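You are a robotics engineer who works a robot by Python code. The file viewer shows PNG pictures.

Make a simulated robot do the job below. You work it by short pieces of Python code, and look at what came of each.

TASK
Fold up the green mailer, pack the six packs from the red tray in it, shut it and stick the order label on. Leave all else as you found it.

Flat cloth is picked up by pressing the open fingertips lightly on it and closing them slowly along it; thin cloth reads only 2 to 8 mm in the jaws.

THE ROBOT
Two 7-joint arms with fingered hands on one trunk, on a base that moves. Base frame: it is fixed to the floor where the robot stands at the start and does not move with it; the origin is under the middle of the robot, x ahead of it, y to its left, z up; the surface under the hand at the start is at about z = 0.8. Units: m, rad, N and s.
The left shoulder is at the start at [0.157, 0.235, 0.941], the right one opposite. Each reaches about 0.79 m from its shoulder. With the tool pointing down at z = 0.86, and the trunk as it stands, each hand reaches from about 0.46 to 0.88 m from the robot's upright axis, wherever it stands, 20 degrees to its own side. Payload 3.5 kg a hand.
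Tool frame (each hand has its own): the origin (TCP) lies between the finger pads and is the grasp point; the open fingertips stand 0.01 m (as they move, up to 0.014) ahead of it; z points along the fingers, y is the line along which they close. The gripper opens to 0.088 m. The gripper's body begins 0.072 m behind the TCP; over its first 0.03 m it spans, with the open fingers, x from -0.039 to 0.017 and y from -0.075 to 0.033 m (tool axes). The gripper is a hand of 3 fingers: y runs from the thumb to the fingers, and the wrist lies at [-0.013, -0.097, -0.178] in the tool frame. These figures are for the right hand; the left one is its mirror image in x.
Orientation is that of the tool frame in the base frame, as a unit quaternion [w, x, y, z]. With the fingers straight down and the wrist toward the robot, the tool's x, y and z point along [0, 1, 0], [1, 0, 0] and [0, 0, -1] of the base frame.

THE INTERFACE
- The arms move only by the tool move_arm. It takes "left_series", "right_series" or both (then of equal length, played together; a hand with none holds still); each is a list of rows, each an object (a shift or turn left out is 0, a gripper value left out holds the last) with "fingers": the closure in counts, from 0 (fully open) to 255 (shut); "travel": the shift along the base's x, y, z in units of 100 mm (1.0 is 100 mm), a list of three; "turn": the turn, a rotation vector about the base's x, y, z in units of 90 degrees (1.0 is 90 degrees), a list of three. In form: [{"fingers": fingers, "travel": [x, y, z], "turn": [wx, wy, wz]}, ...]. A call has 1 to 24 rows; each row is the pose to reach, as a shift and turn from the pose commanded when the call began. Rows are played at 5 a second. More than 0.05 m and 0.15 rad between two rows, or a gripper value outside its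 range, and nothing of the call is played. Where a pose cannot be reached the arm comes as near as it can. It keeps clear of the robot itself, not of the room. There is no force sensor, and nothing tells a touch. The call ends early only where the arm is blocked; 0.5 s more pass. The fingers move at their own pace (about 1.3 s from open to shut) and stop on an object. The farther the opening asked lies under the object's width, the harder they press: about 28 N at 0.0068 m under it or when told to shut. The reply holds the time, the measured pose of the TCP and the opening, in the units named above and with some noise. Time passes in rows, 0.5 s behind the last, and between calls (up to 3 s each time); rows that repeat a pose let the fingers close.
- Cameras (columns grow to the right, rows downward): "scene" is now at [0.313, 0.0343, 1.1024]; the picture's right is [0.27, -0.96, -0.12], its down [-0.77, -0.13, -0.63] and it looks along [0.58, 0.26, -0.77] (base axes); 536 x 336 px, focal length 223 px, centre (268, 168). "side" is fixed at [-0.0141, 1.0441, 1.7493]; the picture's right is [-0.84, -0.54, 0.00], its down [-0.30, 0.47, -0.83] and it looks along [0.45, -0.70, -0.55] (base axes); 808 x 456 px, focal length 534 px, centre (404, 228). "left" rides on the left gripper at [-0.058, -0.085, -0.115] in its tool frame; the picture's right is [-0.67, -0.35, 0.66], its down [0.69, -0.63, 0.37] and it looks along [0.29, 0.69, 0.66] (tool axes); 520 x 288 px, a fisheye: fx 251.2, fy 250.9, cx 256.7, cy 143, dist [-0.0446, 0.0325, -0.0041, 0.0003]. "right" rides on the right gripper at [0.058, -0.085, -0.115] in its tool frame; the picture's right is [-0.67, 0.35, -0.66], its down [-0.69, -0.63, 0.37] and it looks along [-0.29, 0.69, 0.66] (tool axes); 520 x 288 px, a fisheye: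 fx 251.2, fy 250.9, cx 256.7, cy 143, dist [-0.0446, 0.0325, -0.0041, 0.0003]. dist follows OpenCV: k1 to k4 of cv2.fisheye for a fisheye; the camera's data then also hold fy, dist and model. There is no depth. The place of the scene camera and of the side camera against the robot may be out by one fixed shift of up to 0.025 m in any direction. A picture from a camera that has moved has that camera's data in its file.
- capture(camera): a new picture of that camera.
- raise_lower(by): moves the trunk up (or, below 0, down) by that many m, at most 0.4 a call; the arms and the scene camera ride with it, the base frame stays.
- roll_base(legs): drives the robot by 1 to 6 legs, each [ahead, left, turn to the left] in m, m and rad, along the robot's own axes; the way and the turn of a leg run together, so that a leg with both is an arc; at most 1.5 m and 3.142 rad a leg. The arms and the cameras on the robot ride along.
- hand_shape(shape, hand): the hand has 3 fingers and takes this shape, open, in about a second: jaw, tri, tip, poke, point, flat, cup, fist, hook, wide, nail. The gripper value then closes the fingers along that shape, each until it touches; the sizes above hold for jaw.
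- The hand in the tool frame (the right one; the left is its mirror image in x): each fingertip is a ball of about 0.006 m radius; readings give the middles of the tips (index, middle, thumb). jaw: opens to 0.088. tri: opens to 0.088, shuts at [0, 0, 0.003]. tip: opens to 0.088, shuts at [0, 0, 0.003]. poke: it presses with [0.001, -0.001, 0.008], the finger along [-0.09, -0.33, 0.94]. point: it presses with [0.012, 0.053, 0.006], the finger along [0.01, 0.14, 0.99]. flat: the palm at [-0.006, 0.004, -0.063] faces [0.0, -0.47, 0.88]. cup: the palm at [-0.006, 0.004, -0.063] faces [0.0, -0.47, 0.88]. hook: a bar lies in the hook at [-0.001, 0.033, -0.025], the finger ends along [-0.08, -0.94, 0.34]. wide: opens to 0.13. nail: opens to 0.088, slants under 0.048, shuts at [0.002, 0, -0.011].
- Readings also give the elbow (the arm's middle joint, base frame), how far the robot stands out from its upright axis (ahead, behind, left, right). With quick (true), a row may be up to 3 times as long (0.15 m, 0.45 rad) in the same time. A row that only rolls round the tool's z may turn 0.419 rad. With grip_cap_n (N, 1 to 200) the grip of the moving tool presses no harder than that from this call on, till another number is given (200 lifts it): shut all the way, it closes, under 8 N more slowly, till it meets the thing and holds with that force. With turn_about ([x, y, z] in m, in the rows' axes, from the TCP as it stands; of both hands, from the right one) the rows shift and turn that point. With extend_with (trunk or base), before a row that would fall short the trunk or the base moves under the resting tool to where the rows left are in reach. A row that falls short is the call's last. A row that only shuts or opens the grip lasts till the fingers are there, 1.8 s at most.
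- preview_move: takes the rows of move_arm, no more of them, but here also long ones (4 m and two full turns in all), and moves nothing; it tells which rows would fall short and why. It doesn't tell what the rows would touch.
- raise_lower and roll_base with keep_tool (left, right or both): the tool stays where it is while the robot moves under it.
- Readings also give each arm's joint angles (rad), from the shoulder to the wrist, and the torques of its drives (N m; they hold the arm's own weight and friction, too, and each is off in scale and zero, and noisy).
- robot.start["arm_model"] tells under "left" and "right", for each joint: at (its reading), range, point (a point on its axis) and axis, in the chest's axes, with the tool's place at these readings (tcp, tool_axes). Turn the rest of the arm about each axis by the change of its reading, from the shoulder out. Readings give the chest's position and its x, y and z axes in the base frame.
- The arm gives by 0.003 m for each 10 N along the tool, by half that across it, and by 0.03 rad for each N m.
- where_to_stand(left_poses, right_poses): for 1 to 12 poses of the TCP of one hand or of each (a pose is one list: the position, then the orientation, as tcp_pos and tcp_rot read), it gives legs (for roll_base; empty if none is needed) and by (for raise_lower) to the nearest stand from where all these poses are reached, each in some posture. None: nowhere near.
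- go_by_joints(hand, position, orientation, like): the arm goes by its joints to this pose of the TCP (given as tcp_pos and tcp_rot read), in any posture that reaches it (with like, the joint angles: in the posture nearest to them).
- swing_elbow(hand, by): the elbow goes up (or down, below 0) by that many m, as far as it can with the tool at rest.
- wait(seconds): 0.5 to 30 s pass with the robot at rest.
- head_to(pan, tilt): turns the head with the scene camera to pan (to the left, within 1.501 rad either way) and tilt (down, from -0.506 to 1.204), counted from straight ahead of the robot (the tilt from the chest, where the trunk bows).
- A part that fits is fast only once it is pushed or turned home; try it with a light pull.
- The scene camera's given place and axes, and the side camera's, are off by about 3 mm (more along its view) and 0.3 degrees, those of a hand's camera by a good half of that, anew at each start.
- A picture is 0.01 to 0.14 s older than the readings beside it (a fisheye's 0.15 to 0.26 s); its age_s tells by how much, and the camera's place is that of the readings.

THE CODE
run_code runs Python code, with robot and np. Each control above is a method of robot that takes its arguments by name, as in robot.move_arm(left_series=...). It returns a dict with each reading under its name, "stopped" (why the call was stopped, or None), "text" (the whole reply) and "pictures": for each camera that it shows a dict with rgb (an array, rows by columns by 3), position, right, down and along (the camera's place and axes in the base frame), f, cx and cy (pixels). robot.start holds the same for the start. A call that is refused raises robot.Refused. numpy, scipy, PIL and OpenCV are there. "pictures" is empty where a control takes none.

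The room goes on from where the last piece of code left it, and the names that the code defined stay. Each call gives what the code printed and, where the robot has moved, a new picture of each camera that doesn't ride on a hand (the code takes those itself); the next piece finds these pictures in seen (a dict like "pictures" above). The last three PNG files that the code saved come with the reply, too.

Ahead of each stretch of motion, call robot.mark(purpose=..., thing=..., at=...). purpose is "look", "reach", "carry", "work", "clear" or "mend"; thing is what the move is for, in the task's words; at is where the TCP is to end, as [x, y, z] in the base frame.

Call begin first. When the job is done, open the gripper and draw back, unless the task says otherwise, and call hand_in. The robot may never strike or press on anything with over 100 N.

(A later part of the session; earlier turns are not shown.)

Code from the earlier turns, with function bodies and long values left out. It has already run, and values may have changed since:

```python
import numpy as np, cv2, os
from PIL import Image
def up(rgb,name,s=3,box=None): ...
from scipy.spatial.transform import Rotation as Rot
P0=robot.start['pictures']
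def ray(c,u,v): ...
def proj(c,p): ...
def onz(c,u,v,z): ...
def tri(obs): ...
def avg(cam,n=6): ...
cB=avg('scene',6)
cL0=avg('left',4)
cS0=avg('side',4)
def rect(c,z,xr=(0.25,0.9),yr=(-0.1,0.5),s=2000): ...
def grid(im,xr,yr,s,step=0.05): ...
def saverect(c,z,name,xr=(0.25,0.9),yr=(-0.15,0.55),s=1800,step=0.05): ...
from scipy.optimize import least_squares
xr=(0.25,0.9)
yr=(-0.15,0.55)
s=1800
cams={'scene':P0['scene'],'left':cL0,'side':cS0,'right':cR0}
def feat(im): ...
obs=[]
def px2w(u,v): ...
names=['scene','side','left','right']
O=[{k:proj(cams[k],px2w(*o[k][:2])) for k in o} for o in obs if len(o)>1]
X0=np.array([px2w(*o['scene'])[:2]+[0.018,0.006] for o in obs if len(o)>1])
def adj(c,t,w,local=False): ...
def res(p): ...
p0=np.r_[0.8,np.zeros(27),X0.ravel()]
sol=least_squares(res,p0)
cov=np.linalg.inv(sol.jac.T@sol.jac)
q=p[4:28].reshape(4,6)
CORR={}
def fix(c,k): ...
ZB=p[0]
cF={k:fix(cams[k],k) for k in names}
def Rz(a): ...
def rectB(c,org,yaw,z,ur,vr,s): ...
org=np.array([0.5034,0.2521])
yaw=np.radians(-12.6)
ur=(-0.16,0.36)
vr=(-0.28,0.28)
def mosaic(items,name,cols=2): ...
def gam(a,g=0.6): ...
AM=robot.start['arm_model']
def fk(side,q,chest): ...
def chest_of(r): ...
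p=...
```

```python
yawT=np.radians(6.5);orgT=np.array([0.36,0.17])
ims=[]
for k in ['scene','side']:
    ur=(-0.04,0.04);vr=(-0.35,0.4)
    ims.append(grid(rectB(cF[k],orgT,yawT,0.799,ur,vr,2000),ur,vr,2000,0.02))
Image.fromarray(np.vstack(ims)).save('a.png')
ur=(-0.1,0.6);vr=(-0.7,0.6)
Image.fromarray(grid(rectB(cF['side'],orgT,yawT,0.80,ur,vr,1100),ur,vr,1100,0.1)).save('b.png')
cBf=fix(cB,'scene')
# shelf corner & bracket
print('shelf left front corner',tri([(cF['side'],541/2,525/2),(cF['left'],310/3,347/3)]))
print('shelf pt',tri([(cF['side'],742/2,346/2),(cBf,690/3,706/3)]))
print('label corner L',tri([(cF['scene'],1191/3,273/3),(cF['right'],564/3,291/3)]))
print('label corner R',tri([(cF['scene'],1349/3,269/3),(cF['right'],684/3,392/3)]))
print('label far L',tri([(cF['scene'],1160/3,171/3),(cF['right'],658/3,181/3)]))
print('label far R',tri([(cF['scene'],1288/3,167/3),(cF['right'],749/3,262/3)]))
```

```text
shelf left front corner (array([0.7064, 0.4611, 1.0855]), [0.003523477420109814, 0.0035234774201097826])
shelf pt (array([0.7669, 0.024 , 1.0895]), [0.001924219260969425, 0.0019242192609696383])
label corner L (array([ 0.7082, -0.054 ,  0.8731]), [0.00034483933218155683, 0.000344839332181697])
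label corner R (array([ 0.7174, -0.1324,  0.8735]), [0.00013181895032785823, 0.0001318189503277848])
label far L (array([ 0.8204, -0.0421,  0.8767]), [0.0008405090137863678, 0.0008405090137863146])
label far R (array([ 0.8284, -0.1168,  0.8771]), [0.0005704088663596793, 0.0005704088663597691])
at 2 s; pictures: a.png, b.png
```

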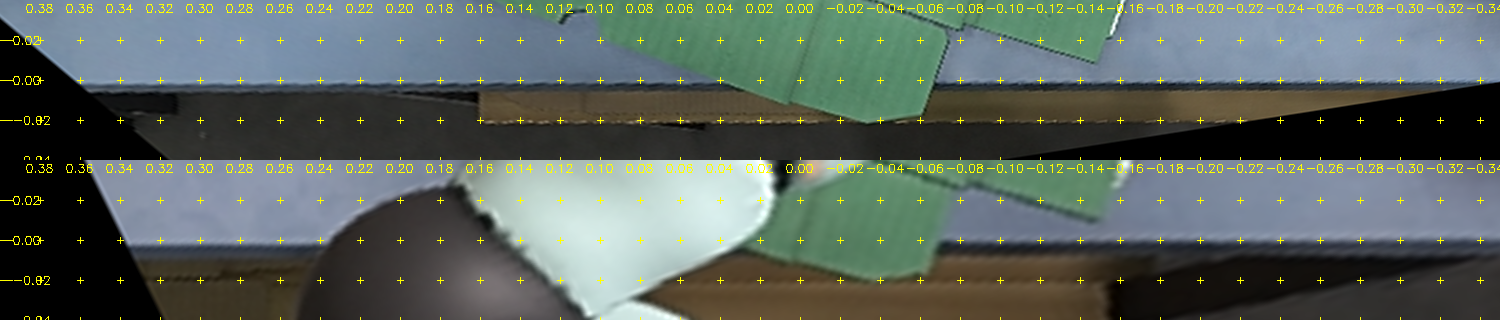

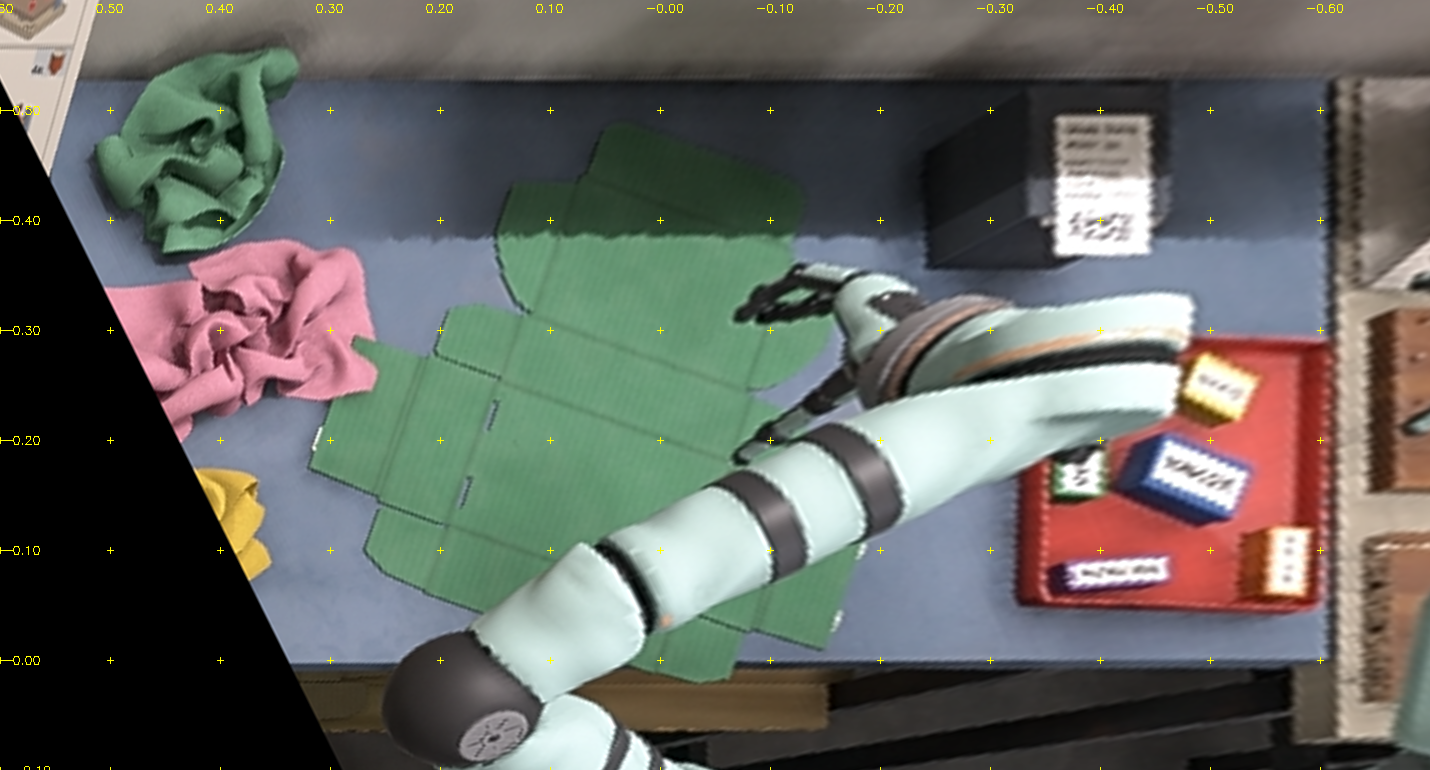

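```python
yawT=np.radians(6.6);orgT=np.array([0.358,0.170,0.80]);RT=Rz(yawT)
R0=np.array([[0,1,0],[1,0,0],[0,0,-1.]]).T
def ori(psi,pitch=0,roll=0):
    # in table frame; heading psi, pitch (fingers forward), roll about heading
    return Rz(np.radians(psi))@Rot.from_euler('x',np.radians(roll)).as_matrix()@Rot.from_euler('y',-np.radians(pitch)).as_matrix()@R0
def T2W(p): return np.asarray(p,float)@RT.T+orgT
def W2T(p): return (np.asarray(p,float)-orgT)@RT
def q2R(q): return Rot.from_quat([q[1],q[2],q[3],q[0]]).as_matrix()
def R2q(R):
    q=Rot.from_matrix(R).as_quat(); return [float(q[3]),float(q[0]),float(q[1]),float(q[2])]
def ik(side,p,R,q0,chest,it=60,elb=None):
    q=np.array(q0,float);rg=np.array(AM[side]['range'])
    for _ in range(it):
        pc,Rc,pts,ax=fk(side,q,chest)
        e=np.r_[p-pc,0.3*Rot.from_matrix(R@Rc.T).as_rotvec()]
        J=np.vstack([np.cross(ax,pc-pts).T,0.3*ax.T])
        Jp=J.T@np.linalg.inv(J@J.T+1e-4*np.eye(6))
        mid=rg.mean(1);hw=(rg[:,1]-rg[:,0])/2;x=(q-mid)/hw
        dq=Jp@e+(np.eye(7)-Jp@J)@(-0.15*x**7)
        dq*=min(1,0.3/np.abs(dq).max()); q=np.clip(q+dq,rg[:,0]+0.01,rg[:,1]-0.01)
        if np.linalg.norm(e)<2e-4 and np.abs(dq).max()<2e-3: break
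    return q,np.linalg.norm(e)
cp0,cR0m=chest_of(robot.start)
def chest_at(a,b,dy=0):
    pos=T2W([a,b,0]);pos[2]=0;Rb=Rz(yawT+dy)
    return pos+Rb@(cp0-np.array([0.0009,-0.0011,0])),Rb@cR0m
def tcp_for(pt,R,off): return np.asarray(pt,float)-R@np.asarray(off,float)
bx=np.array([0.04,0.02,0])
FT=[0.005,0.09,-0.016]
tests={'right':[('back0',bx+[0.115,-0.09,0.01],ori(95,10),FT),('back120',bx+[0.05,-0.09,0.045],ori(95,25),FT),
 ('front0',bx+[-0.115,-0.05,-0.015],ori(70,25),FT),('front120',bx+[-0.05,-0.05,0.045],ori(80,20),FT),
 ('flap0',bx+[-0.055,-0.22,-0.015],ori(70,10),FT),('pinch',bx+[0,-0.11,0.03],ori(90,0),[0,0,0]),('pinch30',bx+[0,-0.11,0.06],ori(90,30),[0,0,0])],
 'left':[('hold0',[0.154,0.065,0.008],ori(-19),[0,0,0]),('hold',bx+[-0.01,0.03,0.008],ori(0),[0,0,0]),('see',bx+[-0.01,0.03,0.015],ori(0,17),[0,0,0]),('hold90',bx+[0.01,0.05,0.008],ori(-70),[0,0,0]),('pinch',bx+[0,0.11,0.03],ori(-90,0),[0,0,0])]}
for a,b in [(-0.375,-0.128),(-0.45,-0.10),(-0.50,-0.10),(-0.50,0.0),(-0.55,-0.05)]:
    ch=chest_at(a,b);print('stand',a,b)
    for sd in tests:
        q=np.array(robot.start[sd+'_joint angles'])
        for n,pt,R,off in tests[sd]:
            pw=T2W(tcp_for(pt,R,off));q,e=ik(sd,pw,RT@R,q,ch,200)
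            el=W2T(fk(sd,q,ch)[2][3])
            print('  ',sd,n,'%.4f'%e,np.round(q,2),'elbow',np.round(el,2))
```

```text
stand -0.375 -0.128
   right back0 0.3577 [ 1.61  0.93 -0.96  1.68 -1.57  1.25 -2.99] elbow [ 0.05 -0.5   0.1 ]
   right back120 0.3175 [ 1.29  0.96 -0.67  1.99 -1.57  1.1  -2.99] elbow [ 0.01 -0.54  0.04]
   right front0 0.6229 [ 2.61 -0.39 -2.56  2.5  -2.85  2.82  0.46] elbow [-0.05 -0.11  0.21]
   right front120 0.7008 [ 2.72 -0.39 -2.56  2.5  -2.85  2.71  0.96] elbow [-0.07 -0.1   0.23]
   right flap0 0.6766 [ 2.27 -0.39 -2.56  2.5  -2.85  2.62  0.88] elbow [-0.02 -0.13  0.13]
   right pinch 0.8517 [ 2.78 -0.39 -2.56  2.5  -2.85  2.6   1.33] elbow [-0.08 -0.1   0.24]
   right pinch30 0.7068 [ 2.79 -0.39 -2.56  2.5  -2.85  2.71  1.15] elbow [-0.08 -0.1   0.24]
   left hold0 0.0000 [ 1.22  1.32 -0.48  2.3   1.68 -1.73  1.39] elbow [-0.05  0.36  0.1 ]
   left hold 0.1263 [ 1.55  1.49 -0.78  2.5   1.89 -2.03  2.36] elbow [-0.06  0.36  0.18]
   left see 0.2295 [ 1.15  1.5  -0.49  2.5   1.66 -2.28  2.54] elbow [-0.09  0.38  0.14]
   left hold90 0.0000 [ 0.79  1.53 -0.08  2.4   2.2  -1.34  0.22] elbow [-0.13  0.4   0.12]
   left pinch 0.0000 [ 0.55  1.56  0.21  2.2   2.65 -1.63 -0.26] elbow [-0.16  0.41  0.13]
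stand -0.45 -0.1
   right back0 0.4856 [ 1.68  0.78 -0.93  1.16 -1.56  1.5  -2.99] elbow [-0.01 -0.43  0.1 ]
   right back120 0.4253 [ 1.34  0.84 -0.59  1.59 -1.57  1.37 -2.99] elbow [-0.05 -0.48  0.03]
   right front0 0.0931 [ 1.05  1.06 -0.99  2.5  -2.85  0.99 -2.72] elbow [-0.12 -0.55  0.01]
   right front120 0.0000 [ 2.29  1.26 -1.91  2.39 -2.23  0.18 -2.44] elbow [-0.08 -0.52  0.26]
   right flap0 0.3199 [ 2.8   1.86 -2.56  2.3  -2.85 -0.6  -0.74] elbow [-0.23 -0.61  0.24]
   right pinch 0.0001 [ 2.91  0.71 -2.49  1.93 -2.6  -0.54 -1.39] elbow [-0.1  -0.35  0.39]
   right pinch30 0.0000 [ 2.53  1.15 -2.15  2.06 -2.41 -0.46 -1.9 ] elbow [-0.07 -0.48  0.3 ]
   left hold0 0.0000 [ 1.37  1.09 -0.58  2.01  1.61 -1.79  1.28] elbow [-0.07  0.34  0.08]
   left hold 0.0034 [ 1.95  1.35 -1.28  2.5   1.69 -1.82  2.23] elbow [-0.09  0.35  0.21]
   left see 0.0836 [ 1.7   1.3  -1.1   2.5   1.46 -2.14  2.47] elbow [-0.08  0.35  0.16]
   left hold90 0.0000 [ 1.54  1.54 -0.94  2.17  2.16 -1.12  0.07] elbow [-0.14  0.4   0.18]
   left pinch 0.0000 [ 1.12  1.43 -0.34  1.99  2.56 -1.67 -0.22] elbow [-0.16  0.4   0.12]
stand -0.5 -0.1
   right back0 0.6521 [ 1.88  0.48 -1.03  0.32 -1.54  1.75 -2.99] elbow [-0.04 -0.33  0.13]
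   right back120 0.4939 [ 1.48  0.74 -0.63  1.24 -1.56  1.49 -2.99] elbow [-0.07 -0.44  0.05]
   right front0 0.0099 [ 1.25  1.12 -1.09  2.5  -2.77  0.78 -2.63] elbow [-0.15 -0.55  0.05]
   right front120 0.0927 [ 1.94  1.25 -1.49  2.21 -1.57  0.41 -2.99] elbow [-0.12 -0.53  0.2 ]
   right flap0 0.2279 [ 0.87  1.57 -0.47  2.29 -1.56  0.86 -2.99] elbow [-0.25 -0.62  0.13]
   right pinch 0.2673 [ 1.96  0.9  -1.21  1.68 -1.57  1.24 -2.99] elbow [-0.06 -0.44  0.18]
   right pinch30 0.3106 [ 1.44  0.84 -0.61  1.76 -1.57  1.15 -2.99] elbow [-0.09 -0.47  0.06]
   left hold0 0.0000 [ 1.4   0.95 -0.53  1.78  1.55 -1.8   1.12] elbow [-0.1   0.31  0.06]
   left hold 0.0000 [ 1.76  1.28 -1.09  2.33  1.66 -1.85  2.06] elbow [-0.13  0.34  0.17]
   left see 0.0010 [ 1.6   1.25 -1.01  2.5   1.35 -2.01  2.23] elbow [-0.13  0.35  0.14]
   left hold90 0.0001 [ 1.53  1.4  -0.89  1.96  2.19 -1.24  0.02] elbow [-0.16  0.38  0.15]
   left pinch 0.0000 [ 1.28  1.31 -0.46  1.78  2.55 -1.78 -0.24] elbow [-0.17  0.38  0.11]
stand -0.5 0.0
   right back0 0.7295 [ 1.83  0.63 -1.09  0.26 -1.52  1.93 -2.99] elbow [-0.04 -0.28  0.13]
   right back120 0.5771 [ 1.42  0.87 -0.55  1.12 -1.56  1.73 -2.99] elbow [-0.09 -0.38  0.06]
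   right front0 0.0352 [ 1.26  1.62 -1.23  2.5  -2.5   0.22 -2.61] elbow [-0.23 -0.51  0.15]
   right front120 0.2613 [ 1.09  1.28 -0.49  2.17 -1.56  1.02 -2.99] elbow [-0.19 -0.49  0.07]
   right flap0 0.3831 [ 0.39  1.37  0.17  2.04 -1.57  1.33 -2.99] elbow [-0.3  -0.53  0.07]
   right pinch 0.3343 [ 1.77  1.12 -1.03  1.76 -1.56  1.4  -2.99] elbow [-0.1  -0.41  0.16]
   right pinch30 0.3865 [ 1.25  0.93 -0.32  1.74 -1.57  1.45 -2.99] elbow [-0.12 -0.41  0.03]
   left hold0 0.0000 [ 1.59  0.78 -0.76  1.71  1.48 -1.81  1.32] elbow [-0.07  0.34  0.08]
   left hold 0.0000 [ 2.09  0.96 -1.39  2.18  1.7  -1.85  2.3 ] elbow [-0.07  0.35  0.22]
   left see 0.0001 [ 2.12  0.93 -1.5   2.34  1.46 -2.02  2.6 ] elbow [-0.07  0.34  0.22]
   left hold90 0.0000 [ 1.91  1.2  -1.29  1.95  2.02 -1.04  0.23] elbow [-0.11  0.42  0.19]
   left pinch 0.0000 [ 1.52  1.17 -0.72  1.84  2.38 -1.59 -0.09] elbow [-0.12  0.44  0.12]
stand -0.55 -0.05
   right back0 0.7229 [ 1.85  0.63 -1.11  0.42 -1.37  1.77 -2.99] elbow [-0.09 -0.33  0.13]
   right back120 0.6758 [ 1.72  0.6  -0.76  0.46 -1.55  1.83 -2.99] elbow [-0.1  -0.33  0.1 ]
   right front0 0.0001 [ 1.48  1.37 -1.34  2.39 -2.51  0.35 -2.58] elbow [-0.21 -0.53  0.13]
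   right front120 0.0001 [ 2.57  1.16 -2.38  2.02 -2.46 -0.4  -1.91] elbow [-0.18 -0.44  0.31]
   right flap0 0.1831 [ 2.86  1.62 -2.56  2.08 -2.85 -0.6  -1.35] elbow [-0.29 -0.53  0.29]
   right pinch 0.0001 [ 2.72  0.75 -2.51  1.55 -2.69 -0.87 -1.28] elbow [-0.16 -0.32  0.35]
   right pinch30 0.0001 [ 2.43  1.09 -2.19  1.63 -2.48 -0.88 -1.62] elbow [-0.16 -0.42  0.28]
   left hold0 0.0000 [ 1.5   0.71 -0.52  1.51  1.41 -1.83  1.03] elbow [-0.12  0.29  0.06]
   left hold 0.0000 [ 1.86  1.07 -1.19  2.08  1.62 -1.83  2.02] elbow [-0.13  0.34  0.17]
   left see 0.0000 [ 1.83  1.09 -1.24  2.27  1.3  -1.91  2.22] elbow [-0.14  0.35  0.16]
   left hold90 0.0000 [ 1.66  1.16 -0.97  1.74  2.13 -1.3   0.06] elbow [-0.16  0.38  0.14]
   left pinch 0.0000 [ 1.47  1.1  -0.59  1.59  2.45 -1.82 -0.2 ] elbow [-0.17  0.38  0.1 ]
at 2 s; pictures: none, as the robot has not moved
```

```python
qRm=np.array([1.52,1.3,-0.6,2.0,2.2,-1.5,0.3])
for a,b in [(-0.45,-0.10),(-0.48,-0.06),(-0.50,-0.10),(-0.50,0.0)]:
    ch=chest_at(a,b);print('stand',a,b)
    for sd in ['right']:
        for n,pt,R,off in tests[sd]+[('tray',[0.15,-0.45,0.02],ori(0),[0,0,0]),('down',[0.15,-0.1,0.02],ori(0),[0,0,0])]:
            pw=T2W(tcp_for(pt,R,off));q,e=ik(sd,pw,RT@R,qRm,ch,200)
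            el=W2T(fk(sd,q,ch)[2][3])
            print('  ',sd,n,'%.4f'%e,np.round(q,2),'elbow',np.round(el,2))
```

```text
stand -0.45 -0.1
   right back0 0.0000 [ 1.43  0.7  -0.52  1.39  2.22 -1.74 -0.31] elbow [-0.03 -0.44  0.04]
   right back120 0.0000 [ 1.18  0.72 -0.35  1.72  2.23 -1.57 -0.3 ] elbow [-0.07 -0.47 -0.02]
   right front0 0.0679 [ 0.51  0.42 -0.45  2.5   1.21 -1.63  0.4 ] elbow [-0.25 -0.43 -0.15]
   right front120 0.0000 [ 1.24  1.01 -0.66  2.38  1.63 -1.09  0.41] elbow [-0.08 -0.53  0.04]
   right flap0 0.0000 [ 0.46  1.68 -0.12  2.47  1.96 -0.75 -0.13] elbow [-0.24 -0.63  0.15]
   right pinch 0.0001 [ 1.67  0.83 -0.82  1.94  2.09 -1.54  0.31] elbow [-0.01 -0.45  0.11]
   right pinch30 0.0000 [ 1.31  0.87 -0.52  2.04  2.05 -1.14 -0.05] elbow [-0.06 -0.49  0.03]
   right tray 0.0001 [ 1.22  1.67 -0.64  1.96  1.68 -1.33  1.12] elbow [-0.19 -0.62  0.18]
   right down 0.0000 [ 2.03  0.76 -1.29  1.8   1.66 -1.86  2.09] elbow [ 0.   -0.4   0.19]
stand -0.48 -0.06
   right back0 0.0000 [ 1.45  0.68 -0.42  1.22  2.26 -1.9  -0.38] elbow [-0.05 -0.39  0.04]
   right back120 0.0000 [ 1.18  0.7  -0.24  1.58  2.32 -1.75 -0.33] elbow [-0.1  -0.42 -0.02]
   right front0 0.0428 [ 0.55  0.7  -0.34  2.5   1.34 -1.35  0.32] elbow [-0.26 -0.47 -0.11]
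   right front120 0.0000 [ 1.14  1.1  -0.54  2.29  1.83 -1.08  0.16] elbow [-0.14 -0.51  0.04]
   right flap0 0.0000 [ 0.33  1.51  0.08  2.31  2.14 -1.01 -0.26] elbow [-0.29 -0.6   0.1 ]
   right pinch 0.0000 [ 1.62  0.91 -0.77  1.87  2.18 -1.58  0.17] elbow [-0.06 -0.43  0.11]
   right pinch30 0.0000 [ 1.22  0.83 -0.35  1.93  2.18 -1.35 -0.12] elbow [-0.1  -0.45  0.01]
   right tray 0.0001 [ 1.19  1.61 -0.59  1.76  1.72 -1.32  0.93] elbow [-0.21 -0.57  0.16]
   right down 0.0000 [ 1.92  0.83 -1.18  1.77  1.6  -1.85  1.93] elbow [-0.03 -0.39  0.17]
stand -0.5 -0.1
   right back0 0.0000 [ 1.53  0.55 -0.4   1.06  2.17 -1.9  -0.41] elbow [-0.06 -0.39  0.05]
   right back120 0.0000 [ 1.27  0.6  -0.28  1.47  2.24 -1.73 -0.35] elbow [-0.1  -0.43 -0.01]
   right front0 0.0002 [ 0.84  0.82 -0.63  2.5   1.12 -1.14  0.53] elbow [-0.2  -0.52 -0.06]
   right front120 0.0000 [ 1.26  0.96 -0.64  2.19  1.74 -1.11  0.23] elbow [-0.12 -0.51  0.03]
   right flap0 0.0000 [ 0.73  1.5  -0.31  2.31  2.   -0.95 -0.1 ] elbow [-0.26 -0.62  0.1 ]
   right pinch 0.0002 [ 1.68  0.78 -0.81  1.73  2.13 -1.59  0.17] elbow [-0.06 -0.43  0.11]
   right pinch30 0.0000 [ 1.33  0.75 -0.46  1.83  2.11 -1.29 -0.14] elbow [-0.1  -0.46  0.02]
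   right tray 0.0000 [ 1.35  1.5  -0.7   1.75  1.66 -1.41  1.05] elbow [-0.2  -0.6   0.15]
   right down 0.0000 [ 1.95  0.69 -1.18  1.59  1.57 -1.84  1.89] elbow [-0.04 -0.38  0.16]
stand -0.5 0.0
   right back0 0.0000 [ 1.46  0.72 -0.34  1.06  2.34 -2.05 -0.46] elbow [-0.08 -0.34  0.05]
   right back120 0.0000 [ 1.18  0.75 -0.15  1.44  2.45 -1.93 -0.38] elbow [-0.12 -0.38 -0.01]
   right front0 0.0117 [ 0.47  1.07 -0.21  2.5   1.54 -0.96  0.07] elbow [-0.29 -0.49 -0.03]
   right front120 0.0000 [ 1.    1.23 -0.39  2.2   2.09 -1.09 -0.12] elbow [-0.19 -0.48  0.05]
   right flap0 0.0000 [ 0.28  1.3   0.28  2.13  2.29 -1.38 -0.32] elbow [-0.32 -0.53  0.05]
   right pinch 0.0000 [ 1.54  1.04 -0.7   1.83  2.29 -1.63  0.02] elbow [-0.1  -0.41  0.11]
   right pinch30 0.0000 [ 1.14  0.8  -0.14  1.84  2.33 -1.61 -0.14] elbow [-0.13 -0.4  -0.01]
   right tray 0.0000 [ 1.12  1.56 -0.47  1.53  1.78 -1.33  0.68] elbow [-0.23 -0.51  0.15]
   right down 0.0000 [ 1.82  0.96 -1.08  1.78  1.57 -1.79  1.76] elbow [-0.07 -0.37  0.16]
at 2 s; pictures: none, as the robot has not moved
```

```python
tgt=T2W([-0.5,-0.08,0]);d=tgt[:2]-np.array([0.0009,-0.0011]);th=yawT
leg=Rz(-th/2)[:2,:2]@d/np.sinc(th/2/np.pi)
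robot.mark(purpose='reach',thing='green mailer',at=[0.32,0.40,1.012])
r=robot.roll_base(legs=[[float(leg[0]),float(leg[1]),float(th)]])
r=robot.head_to(pan=0.2,tilt=0.40)
print(r['text']);S=r
c1=avg('scene',4);cL1=avg('left',3);cR1=avg('right',3)
ims=[]
for c,k in [(c1,'scene'),(cL1,'left')]:
    ims.append(grid(rectB(fix(c,k),org,yaw,ZB,(-0.16,0.2),(-0.28,0.28),2000),(-0.16,0.2),(-0.28,0.28),2000,0.04))
Image.fromarray(np.vstack(ims)).save('a.png')
```

```text
time_s: 5.1
left_tcp_pos: [0.3135, 0.4048, 1.0111]
left_tcp_rot: [-0.001, 0.665, 0.747, -0.001]
left_grip_width: 0.0875
left_shape: jaw
left_fingertips: [[-0.0049, 0.0496, 0.0021], [0.0091, 0.0502, 0.0027], [-0.0001, -0.0496, 0.0004]]
left_joint angles: [1.525, 1.817, -0.264, 2.065, 2.423, -2.058, 1.491]
left_joint torques: [5.69, 4.81, 3.82, -2.26, -0.26, 0.1, 0.03]
left_elbow: [0.0376, 0.5708, 1.0345]
right_tcp_pos: [0.4253, -0.0272, 1.0286]
right_tcp_rot: [0.001, 0.666, 0.746, -0.001]
right_grip_width: 0.0874
right_shape: jaw
right_fingertips: [[0.0048, 0.0492, 0.0017], [-0.009, 0.05, 0.0035], [-0.0001, -0.0504, 0.0011]]
right_joint angles: [2.637, 1.246, -1.461, 1.883, -2.075, 1.874, -2.532]
right_joint torques: [8.95, -0.18, 3.93, -3.28, -0.3, -0.37, 0.03]
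right_elbow: [0.2481, -0.3201, 1.1386]
trunk travel left (down, up): [-0.05, 0.405]
robot x, y, heading: [-0.1338, 0.0347, 0.112]
stands out: [0.61, 0.26, 0.581, 0.456]
chest position: [-0.0331, 0.046, 0.9478]
chest axes: [[0.9021, 0.1035, -0.4189], [-0.1143, 0.9934, -0.0007], [0.416, 0.0485, 0.9081]]
head pan, tilt: [0.201, 0.401]
at 5 s; pictures: scene, side, a.png
```

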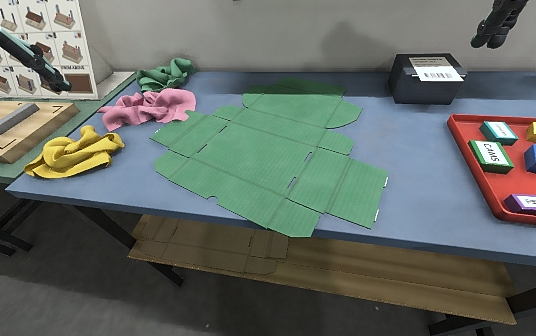

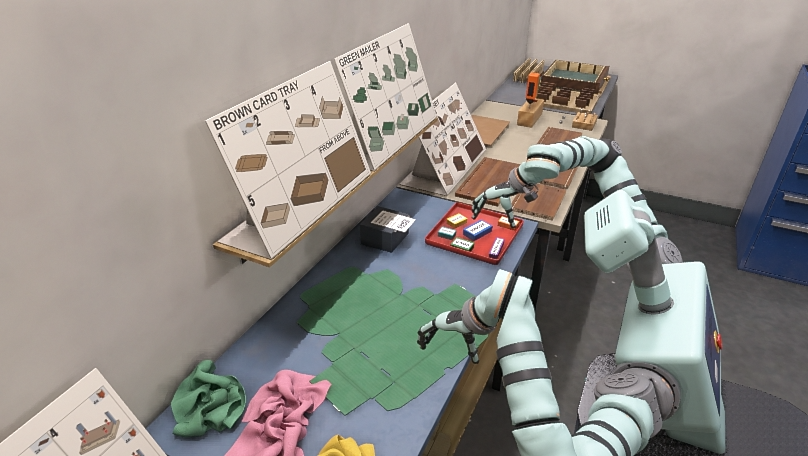

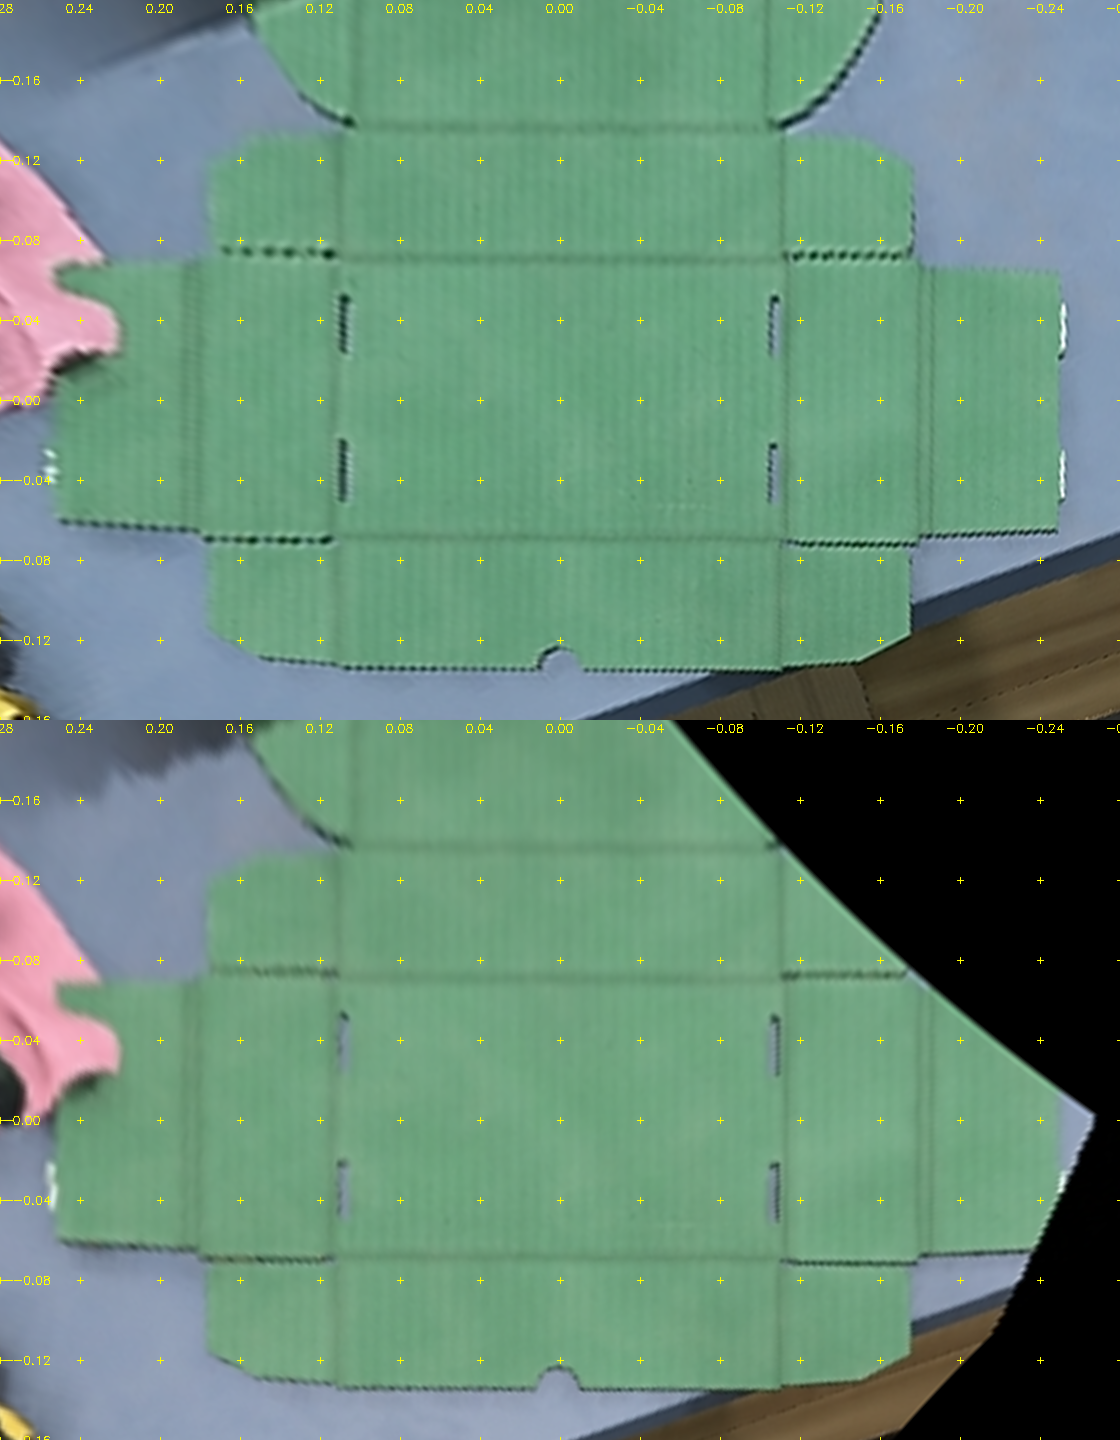

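```python
from scipy.spatial.transform import Slerp
from scipy.interpolate import PchipInterpolator
# ---------- box model ----------
U0=0.0695;V0=0.113
PAN={}
def addp(n,par,poly,hp=None,out=None):
    ax=None if out is None else np.cross(np.r_[out,0],[0,0,1.])
    PAN[n]=dict(par=par,poly=np.c_[np.array(poly,float),np.zeros(len(poly))],hp=None if hp is None else np.r_[hp,0.],ax=ax)
addp('floor',None,[(-U0,-V0),(U0,-V0),(U0,V0),(-U0,V0)])
addp('F','floor',[(-U0,-.11),(-.135,-.11),(-.135,.11),(-U0,.11)],(-U0,0),(-1,0))
addp('B','floor',[(U0,-.11),(.1345,-.11),(.1345,.11),(U0,.11)],(U0,0),(1,0))
addp('lid','B',[(.1345,-.103),(.27,-.103),(.27,.103),(.1345,.103)],(.1345,0),(1,0))
addp('tuck','lid',[(.27,-.098),(.315,-.098),(.331,-.082),(.331,.082),(.315,.098),(.27,.098)],(.27,0),(1,0))
for sg,n in [(-1,'r'),(1,'l')]:
    for su,w in [(-1,'F'),(1,'B')]:
        addp('e'+w+n,w,[(su*.074,sg*.11),(su*.074,sg*.175),(su*.117,sg*.175),(su*.13,sg*.15),(su*.133,sg*.11)],(0,sg*.11),(0,sg))
    addp('S'+n,'floor',[(-.07,sg*V0),(-.07,sg*.18),(.07,sg*.18),(.07,sg*V0)],(0,sg*V0),(0,sg))
    addp('T'+n,'S'+n,[(-.066,sg*.18),(-.066,sg*.186),(.066,sg*.186),(.066,sg*.18)],(0,sg*.18),(0,sg))
    addp('I'+n,'T'+n,[(-.066,sg*.186),(-.063,sg*.25),(.063,sg*.25),(.066,sg*.186)],(0,sg*.186),(0,sg))
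    addp('D'+n,'lid',[(.137,sg*.103),(.143,sg*.122),(.165,sg*.143),(.193,sg*.159),(.243,sg*.159),(.262,sg*.103)],(0,sg*.103),(0,sg))
def box_T(box):
    Ts={};T=np.eye(4);T[:3,:3]=Rz(np.radians(box['yaw']));T[:3,3]=[box['a'],box['b'],box.get('w',0.0005)]
    if box.get('tilt'):
        D=np.eye(4);D[:3,:3]=Rot.from_euler('y',-np.radians(box['tilt'])).as_matrix();T=D@T
    Ts['floor']=T
    for n,p in PAN.items():
        if p['par'] is None: continue
        R=Rot.from_rotvec(p['ax']*np.radians(box.get(n,0))).as_matrix();D=np.eye(4);D[:3,:3]=R;D[:3,3]=p['hp']-R@p['hp']
        Ts[n]=Ts[p['par']]@D
    return Ts
def bpt(box,n,u,v,h=0):
    T=box_T(box)[n];return T[:3,:3]@np.array([u,v,h])+T[:3,3]
def box_polys(box):
    Ts=box_T(box);return {n:PAN[n]['poly']@Ts[n][:3,:3].T+Ts[n][:3,3] for n in PAN}
def overlay(c,box=None,crop=None,sc=3,pts=(),caps=(),only=None,g=1.0):
    H,W=c['rgb'].shape[:2];crop=crop or (0,0,W,H)
    im=np.array(Image.fromarray(gam(c['rgb'],g)).crop(crop).resize((int((crop[2]-crop[0])*sc),int((crop[3]-crop[1])*sc)),Image.LANCZOS))
    def P(p): return ((proj(c,T2W(p))-np.array(crop[:2]))*sc-0.5)
    def line(a,b,col):
        q=np.linspace(a,b,8)
        if ((T2W(q)-c['position'])@c['along']).min()<0.005: return
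        cv2.polylines(im,[np.round(P(q)*8).astype(np.int32)],False,col,1,cv2.LINE_AA,3)
    if box:
        for n,pl in box_polys(box).items():
            if only and n not in only: continue
            for i in range(len(pl)): line(pl[i],pl[(i+1)%len(pl)],(255,40,255))
    for p in pts:
        x=P(np.array(p,float));cv2.drawMarker(im,(int(round(x[0])),int(round(x[1]))),(255,255,0),cv2.MARKER_CROSS,9,1)
    for a,b,ra,rb in caps:
        line(a,b,(255,128,0))
        for p,r_ in [(a,ra),(b,rb)]:
            x=P(p);dd=np.linalg.norm(T2W(p)-c['position']) if c.get('model') else (T2W(p)-c['position'])@c['along']
            cv2.circle(im,(int(x[0]),int(x[1])),max(1,int(r_/dd*c['f']*sc)),(255,128,0),1,cv2.LINE_AA)
    return im
def save(ims,name,cols=2): mosaic([(i,None,1) for i in ims],name,cols)
def pose(r,sd): return W2T(r[sd+'_tcp_pos']),RT.T@q2R(r[sd+'_tcp_rot'])
# ---------- hand model (right hand; left mirrored in x) ----------
def hand_caps(sd,p,R,tips):
    m=np.array([1 if sd=='right' else -1,1,1.]);L=[]
    A=lambda v:p+R@(np.array(v)*m)
    tips=[p+R@np.array(t) for t in tips]
    L.append((A([-.0126,-.097,-.178]),A([-.0126,-.06,-.129]),.052,.04))
    L.append((A([-.0126,-.045,-.11]),A([-.002,.012,-.078]),.022,.018))
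    L.append((A([.058,-.09,-.122]),A([.04,-.085,-.135]),.024,.02))
    L.append((A([.01,.022,-.075]),tips[0],.011,.007));L.append((A([-.012,.022,-.075]),tips[1],.011,.007))
    L.append((A([0,-.028,-.085]),tips[2],.016,.008))
    return L
def caps_of(r,sd): return hand_caps(sd,*pose(r,sd),r[sd+'_fingertips'])
def shot(k,n=3): return fix(avg(k,n),k)
c0=W2T([org[0],org[1],0.8]);box=dict(a=c0[0],b=c0[1],yaw=np.degrees(yaw-yawT));print(box)
cS=shot('side');cS1=cS
save([overlay(cS,box,(280,130,600,420),4.5,caps=caps_of(S,'left')+caps_of(S,'right'))],'a.png')
save([overlay(fix(cL1,'left'),box,None,2,caps=caps_of(S,'left')[3:]),overlay(fix(cR1,'right'),box,None,2,caps=caps_of(S,'right')[3:])],'b.png',1)
```

```text
{'a': np.float64(0.15387274017376196), 'b': np.float64(0.06484404237412972), 'yaw': np.float64(-19.200000000000003)}
at 5 s; pictures: a.png, b.png
```

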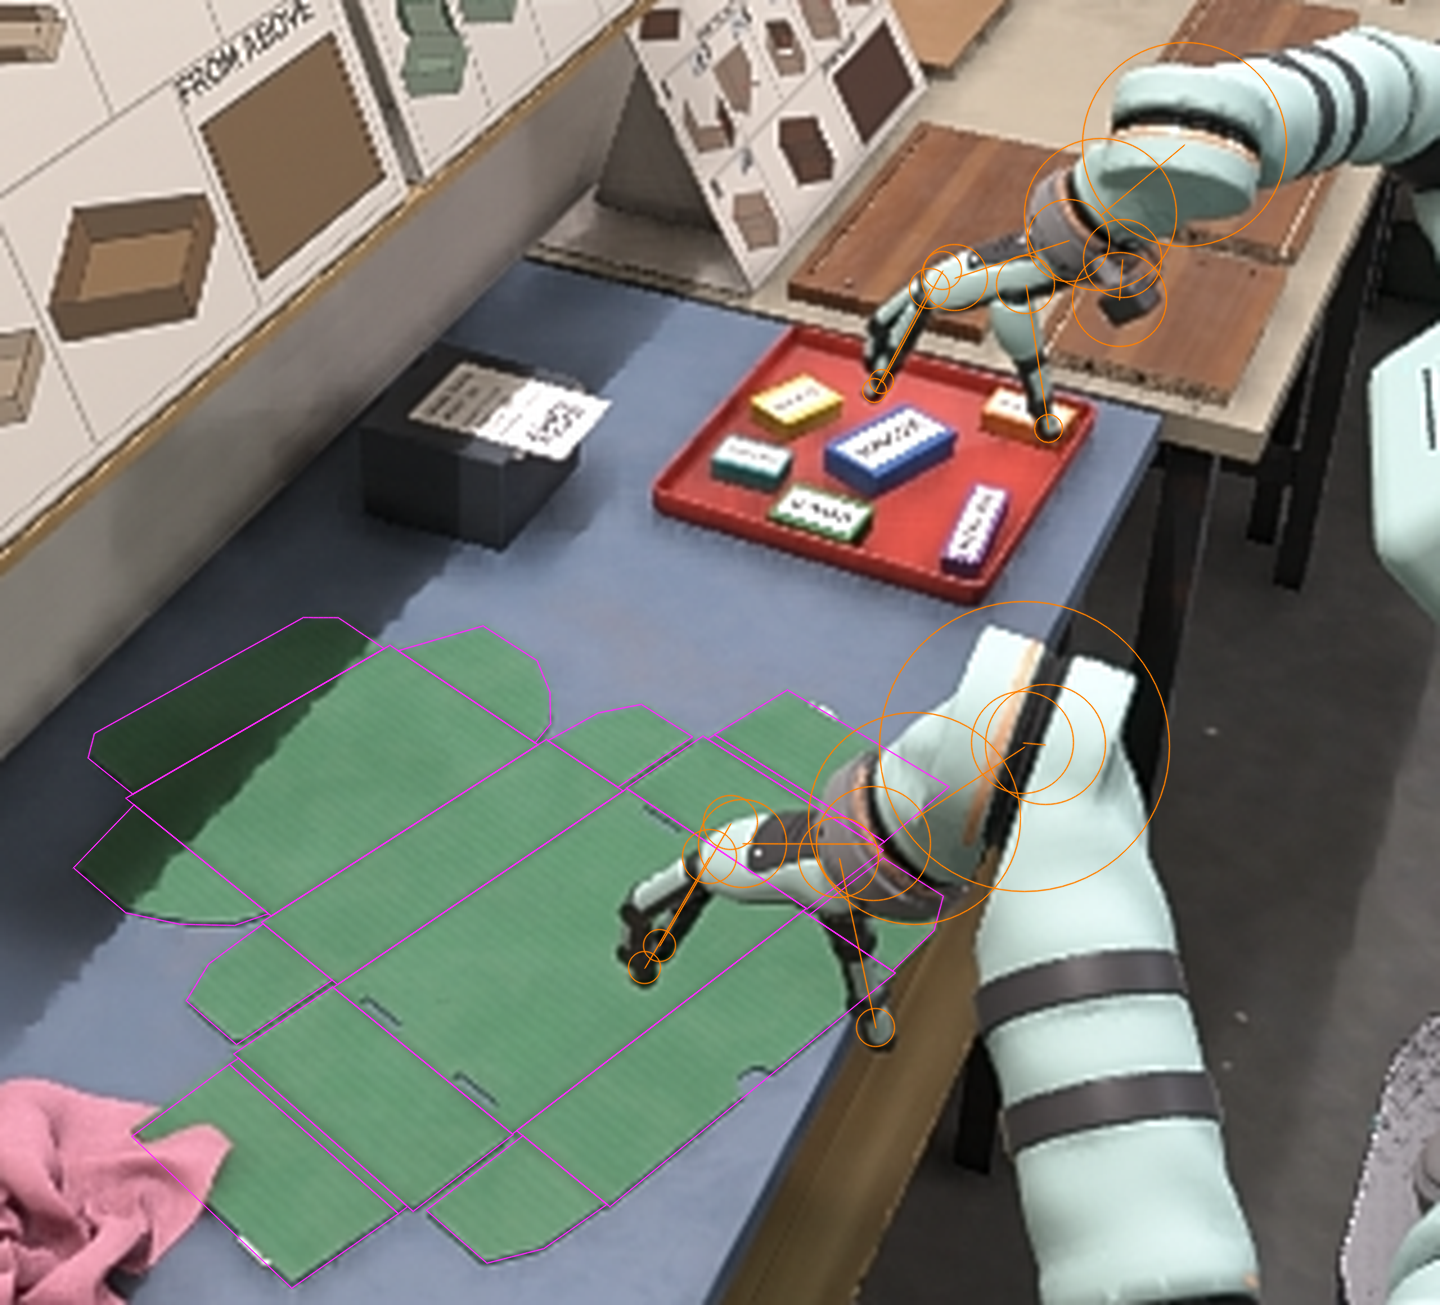

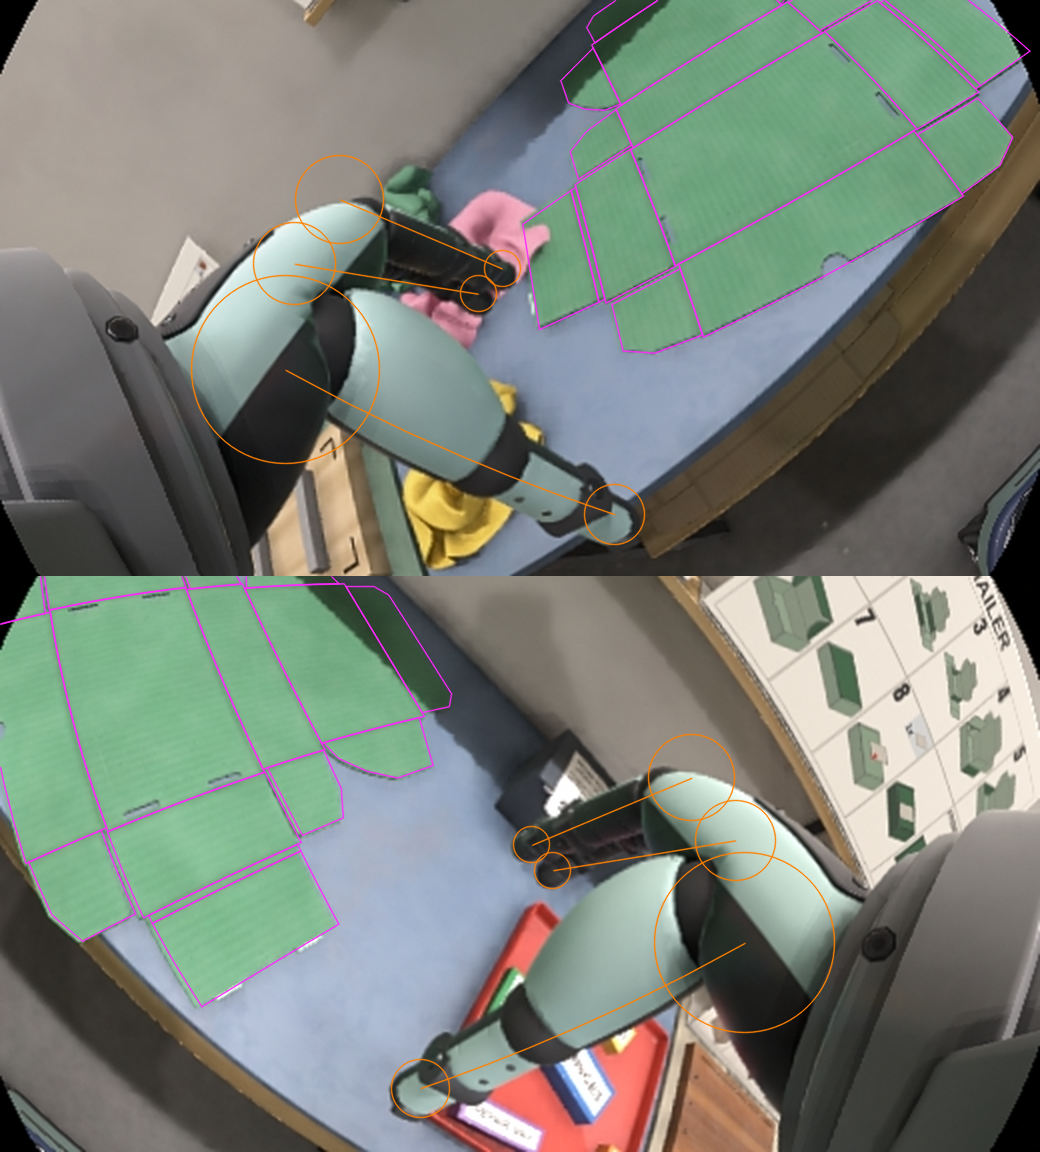

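```python
CMD={};FING={'left':0,'right':0}
def sync(r,sides=('left','right')):
    for sd in sides: CMD[sd]=pose(r,sd)
sync(S)
def ang(Ra,Rb): return np.linalg.norm(Rot.from_matrix(Rb@Ra.T).as_rotvec())
def path(sd,wps,step=0.035,astep=0.12,start=None,ease=True,n=None):
    # wps: (p,R[,fingers[,step]]) in table frame; smooth curve through them
    st=start or (CMD[sd][0],CMD[sd][1],FING[sd])
    P=[np.array(st[0],float)];Rs=[st[1]];Fs=[st[2]];ts=[0.]
    for w in wps:
        p=np.array(w[0],float);R=w[1] if w[1] is not None else Rs[-1];f=w[2] if len(w)>2 and w[2] is not None else Fs[-1]
        sp=w[3] if len(w)>3 else step
        ts.append(ts[-1]+max(np.linalg.norm(p-P[-1])/sp,ang(Rs[-1],R)/astep,abs(f-Fs[-1])/40,0.05));P.append(p);Rs.append(R);Fs.append(f)
    ts=np.array(ts);ip=PchipInterpolator(ts,np.array(P));sl=Slerp(ts,Rot.from_matrix(np.array(Rs)))
    N=n or int(np.ceil(ts[-1]))+(1 if ease and ts[-1]>3 else 0)
    while True:
        x=np.arange(1,N+1)/N
        if ease and N>4:
            e=min(1.5/N,0.25);v=np.minimum(np.minimum((np.arange(N)+0.75)/(e*N+0.5),(N-np.arange(N)-0.25)/(e*N+0.5)),1);x=np.cumsum(v)/v.sum()
        t=np.clip(x*ts[-1],0,ts[-1]);rows=[(ip(k),sl(k).as_matrix(),float(np.interp(k,ts,Fs))) for k in t]
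        pr=[st]+rows
        if all(np.linalg.norm(a[0]-b[0])<0.048 and ang(a[1],b[1])<0.145 for a,b in zip(pr[:-1],pr[1:])): return rows
        N+=1
def mkrows(base,rows):
    return [dict(fingers=int(round(f)),travel=[float(x) for x in RT@(p-base[0])*10],turn=[float(x) for x in RT@Rot.from_matrix(R@base[1].T).as_rotvec()/(np.pi/2)]) for p,R,f in rows]
def pad(L,R):
    n=max(len(L or []),len(R or []))
    return [None if not X else list(X)+[X[-1]]*(n-len(X)) for X in (L,R)],n
def brief(r,sides=('left','right')):
    print('t',r['time_s'],'stopped',r['stopped'])
    for sd in sides:
        p,R=pose(r,sd);tp=np.array(r[sd+'_fingertips'])
        print(sd,'p',p,'err',np.round((p-CMD[sd][0])*1000,1),'rot',np.round(np.degrees(Rot.from_matrix(R@CMD[sd][1].T).as_rotvec()),1),'w',r[sd+'_grip_width'],r[sd+'_shape'],'elb',np.round(W2T(r[sd+'_elbow']),3))
        print('   tips',np.round(tp@R.T+p,4).tolist(),'loc',tp.tolist());print('   q',r[sd+'_joint angles'],'tq',r[sd+'_joint torques'])
    known=('time_s','left_','right_','trunk','robot x','stands','chest','head')
    ex=[l for l in r['text'].split('\n') if not l.startswith(known)]
    if ex: print('EXTRA',ex)
def preview(L=None,R=None):
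    (L,R),n=pad(L,R);idx=sorted(set(np.linspace(0,n-1,min(n,24)).round().astype(int)));kw={}
    for sd,X in (('left',L),('right',R)):
        if X: kw[sd+'_series']=mkrows(CMD[sd],[X[i] for i in idx])
    r=robot.preview_move(**kw);print('PREVIEW',n,r['text']);return r
LOG=[]
def play(L=None,R=None,show=True,**opt):
    global S
    (L,R),n=pad(L,R);k=int(np.ceil(n/24));bd=np.linspace(0,n,k+1).round().astype(int)
    for i,j in zip(bd[:-1],bd[1:]):
        kw={}
        for sd,X in (('left',L),('right',R)):
            if X: kw[sd+'_series']=mkrows(CMD[sd],X[i:j])
        S=robot.move_arm(**kw,**opt);LOG.append(S)
        for sd,X in (('left',L),('right',R)):
            if X: CMD[sd]=(X[j-1][0].copy(),X[j-1][1].copy());FING[sd]=X[j-1][2]
        if S['stopped']:
            print('STOPPED',S['text']);brief(S);sync(S,[sd for sd,X in (('left',L),('right',R)) if X]);raise RuntimeError('stopped')
    if show: brief(S,[sd for sd,X in (('left',L),('right',R)) if X])
    return S
def mark(purpose,thing,p): robot.mark(purpose=purpose,thing=thing,at=[float(x) for x in T2W(p)])
def bframe(box): 
    T=box_T(box)['floor'];return T[:3,3],T[:3,:3]
def inbox(box,p,R):
    o,Rb=bframe(box);return o+Rb@np.array(p,float),Rb@R
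holdR=ori(-35,1.2);holdP=np.array([-0.020,0.035,0.0078])
pL,RL=inbox(box,holdP,holdR)
Lr=path('left',[(pL+[-0.03,0.02,0.09],RL),(pL+[0,0,0.012],RL,0,0.025)])
boxG=dict(a=0.04,b=0.02,yaw=0)
preview(L=Lr+[inbox(boxG,holdP,holdR)+(0,),inbox(dict(boxG,tilt=16),holdP,holdR)+(0,)])
ch=chest_of(S)
pR=np.array([0.10,-0.26,0.17]);RR=ori(80,10)
q1,e=ik('right',T2W(pR),RT@RR,np.array([1.6,0.9,-0.9,1.8,2.1,-1.5,0.2]),ch,200);print(q1,e)
q0=np.array(S['right_joint angles'])
for t in np.linspace(0,1,11):
    p,R,pts,_=fk('right',q0+t*(q1-q0),ch);print(np.round(W2T(p),3),np.round(W2T(pts[5]),3),np.round(W2T(pts[3]),3))
```

```text
PREVIEW 15 every row is in reach
left fingertips at the last pose, as now bent (base frame): [[0.406, 0.199, 0.824], [0.414, 0.211, 0.826], [0.325, 0.251, 0.802]]
[ 1.6469  1.0774 -0.3863  1.4471  2.5596 -1.9767  0.1036] 3.814858789323573e-05
[ 0.039 -0.205  0.233] [-0.059 -0.217  0.411] [-0.165 -0.474  0.337]
[ 0.007 -0.12   0.243] [-0.046 -0.221  0.411] [-0.151 -0.473  0.323]
[-0.026 -0.054  0.305] [-0.032 -0.227  0.411] [-0.139 -0.472  0.307]
[-0.028 -0.034  0.401] [-0.017 -0.236  0.409] [-0.128 -0.473  0.29 ]
[ 0.02  -0.065  0.489] [-0.001 -0.248  0.405] [-0.119 -0.474  0.272]
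[ 0.106 -0.128  0.52 ] [ 0.015 -0.264  0.4  ] [-0.111 -0.476  0.253]
[ 0.192 -0.192  0.477] [ 0.032 -0.282  0.391] [-0.105 -0.479  0.232]
[ 0.238 -0.232  0.381] [ 0.048 -0.304  0.38 ] [-0.101 -0.482  0.211]
[ 0.226 -0.245  0.278] [ 0.064 -0.329  0.366] [-0.099 -0.486  0.189]
[ 0.17  -0.247  0.205] [ 0.078 -0.356  0.349] [-0.1   -0.49   0.167]
[ 0.1  -0.26  0.17] [ 0.09  -0.387  0.328] [-0.103 -0.495  0.145]
at 5 s; pictures: scene, side
```

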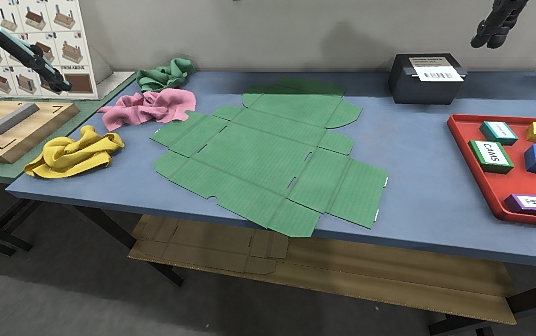

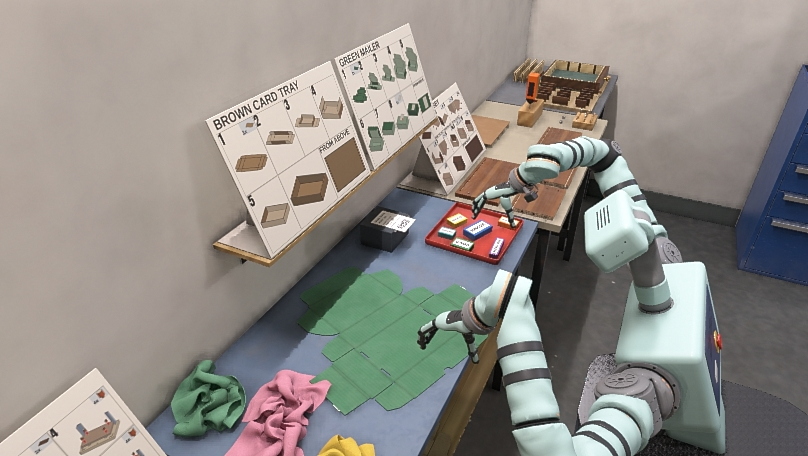

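```python
mark('reach','green mailer',pR)
try:
    S=robot.go_by_joints(hand='right',position=[float(x) for x in T2W(pR)],orientation=R2q(RT@RR),like=[float(x) for x in q1])
    CMD['right']=(pR,RR);brief(S)
except robot.Refused as e: print('REFUSED',e)
```

```text
t 10.3 stopped None
left p [-0.0172  0.2379  0.2112] err [ 0.1 -0.4  0.1] rot [0. 0. 0.] w 0.0875 jaw elb [-0.275  0.435  0.236]
   tips [[0.0324, 0.2331, 0.209], [0.033, 0.2471, 0.2084], [-0.0668, 0.2378, 0.2109]] loc [[-0.0049, 0.0496, 0.0021], [0.0091, 0.0502, 0.0027], [-0.0001, -0.0496, 0.0004]]
   q [1.522, 1.815, -0.258, 2.065, 2.424, -2.061, 1.494] tq [5.57, 4.88, 3.79, -2.17, -0.25, 0.12, 0.05]
right p [ 0.0993 -0.2602  0.1704] err [-0.7 -0.2  0.4] rot [-0.3 -0.   0.2] w 0.0878 jaw elb [-0.105 -0.5    0.154]
   tips [[0.1029, -0.2114, 0.1771], [0.1167, -0.2126, 0.1754], [0.091, -0.309, 0.1608]] loc [[0.0048, 0.0492, 0.0017], [-0.009, 0.05, 0.0035], [-0.0001, -0.0504, 0.0011]]
   q [1.662, 1.107, -0.41, 1.47, 2.576, -1.953, 0.099] tq [11.74, 6.11, 4.08, 0.64, 0.25, 0.33, 0.02]
at 10 s; pictures: scene, side
```

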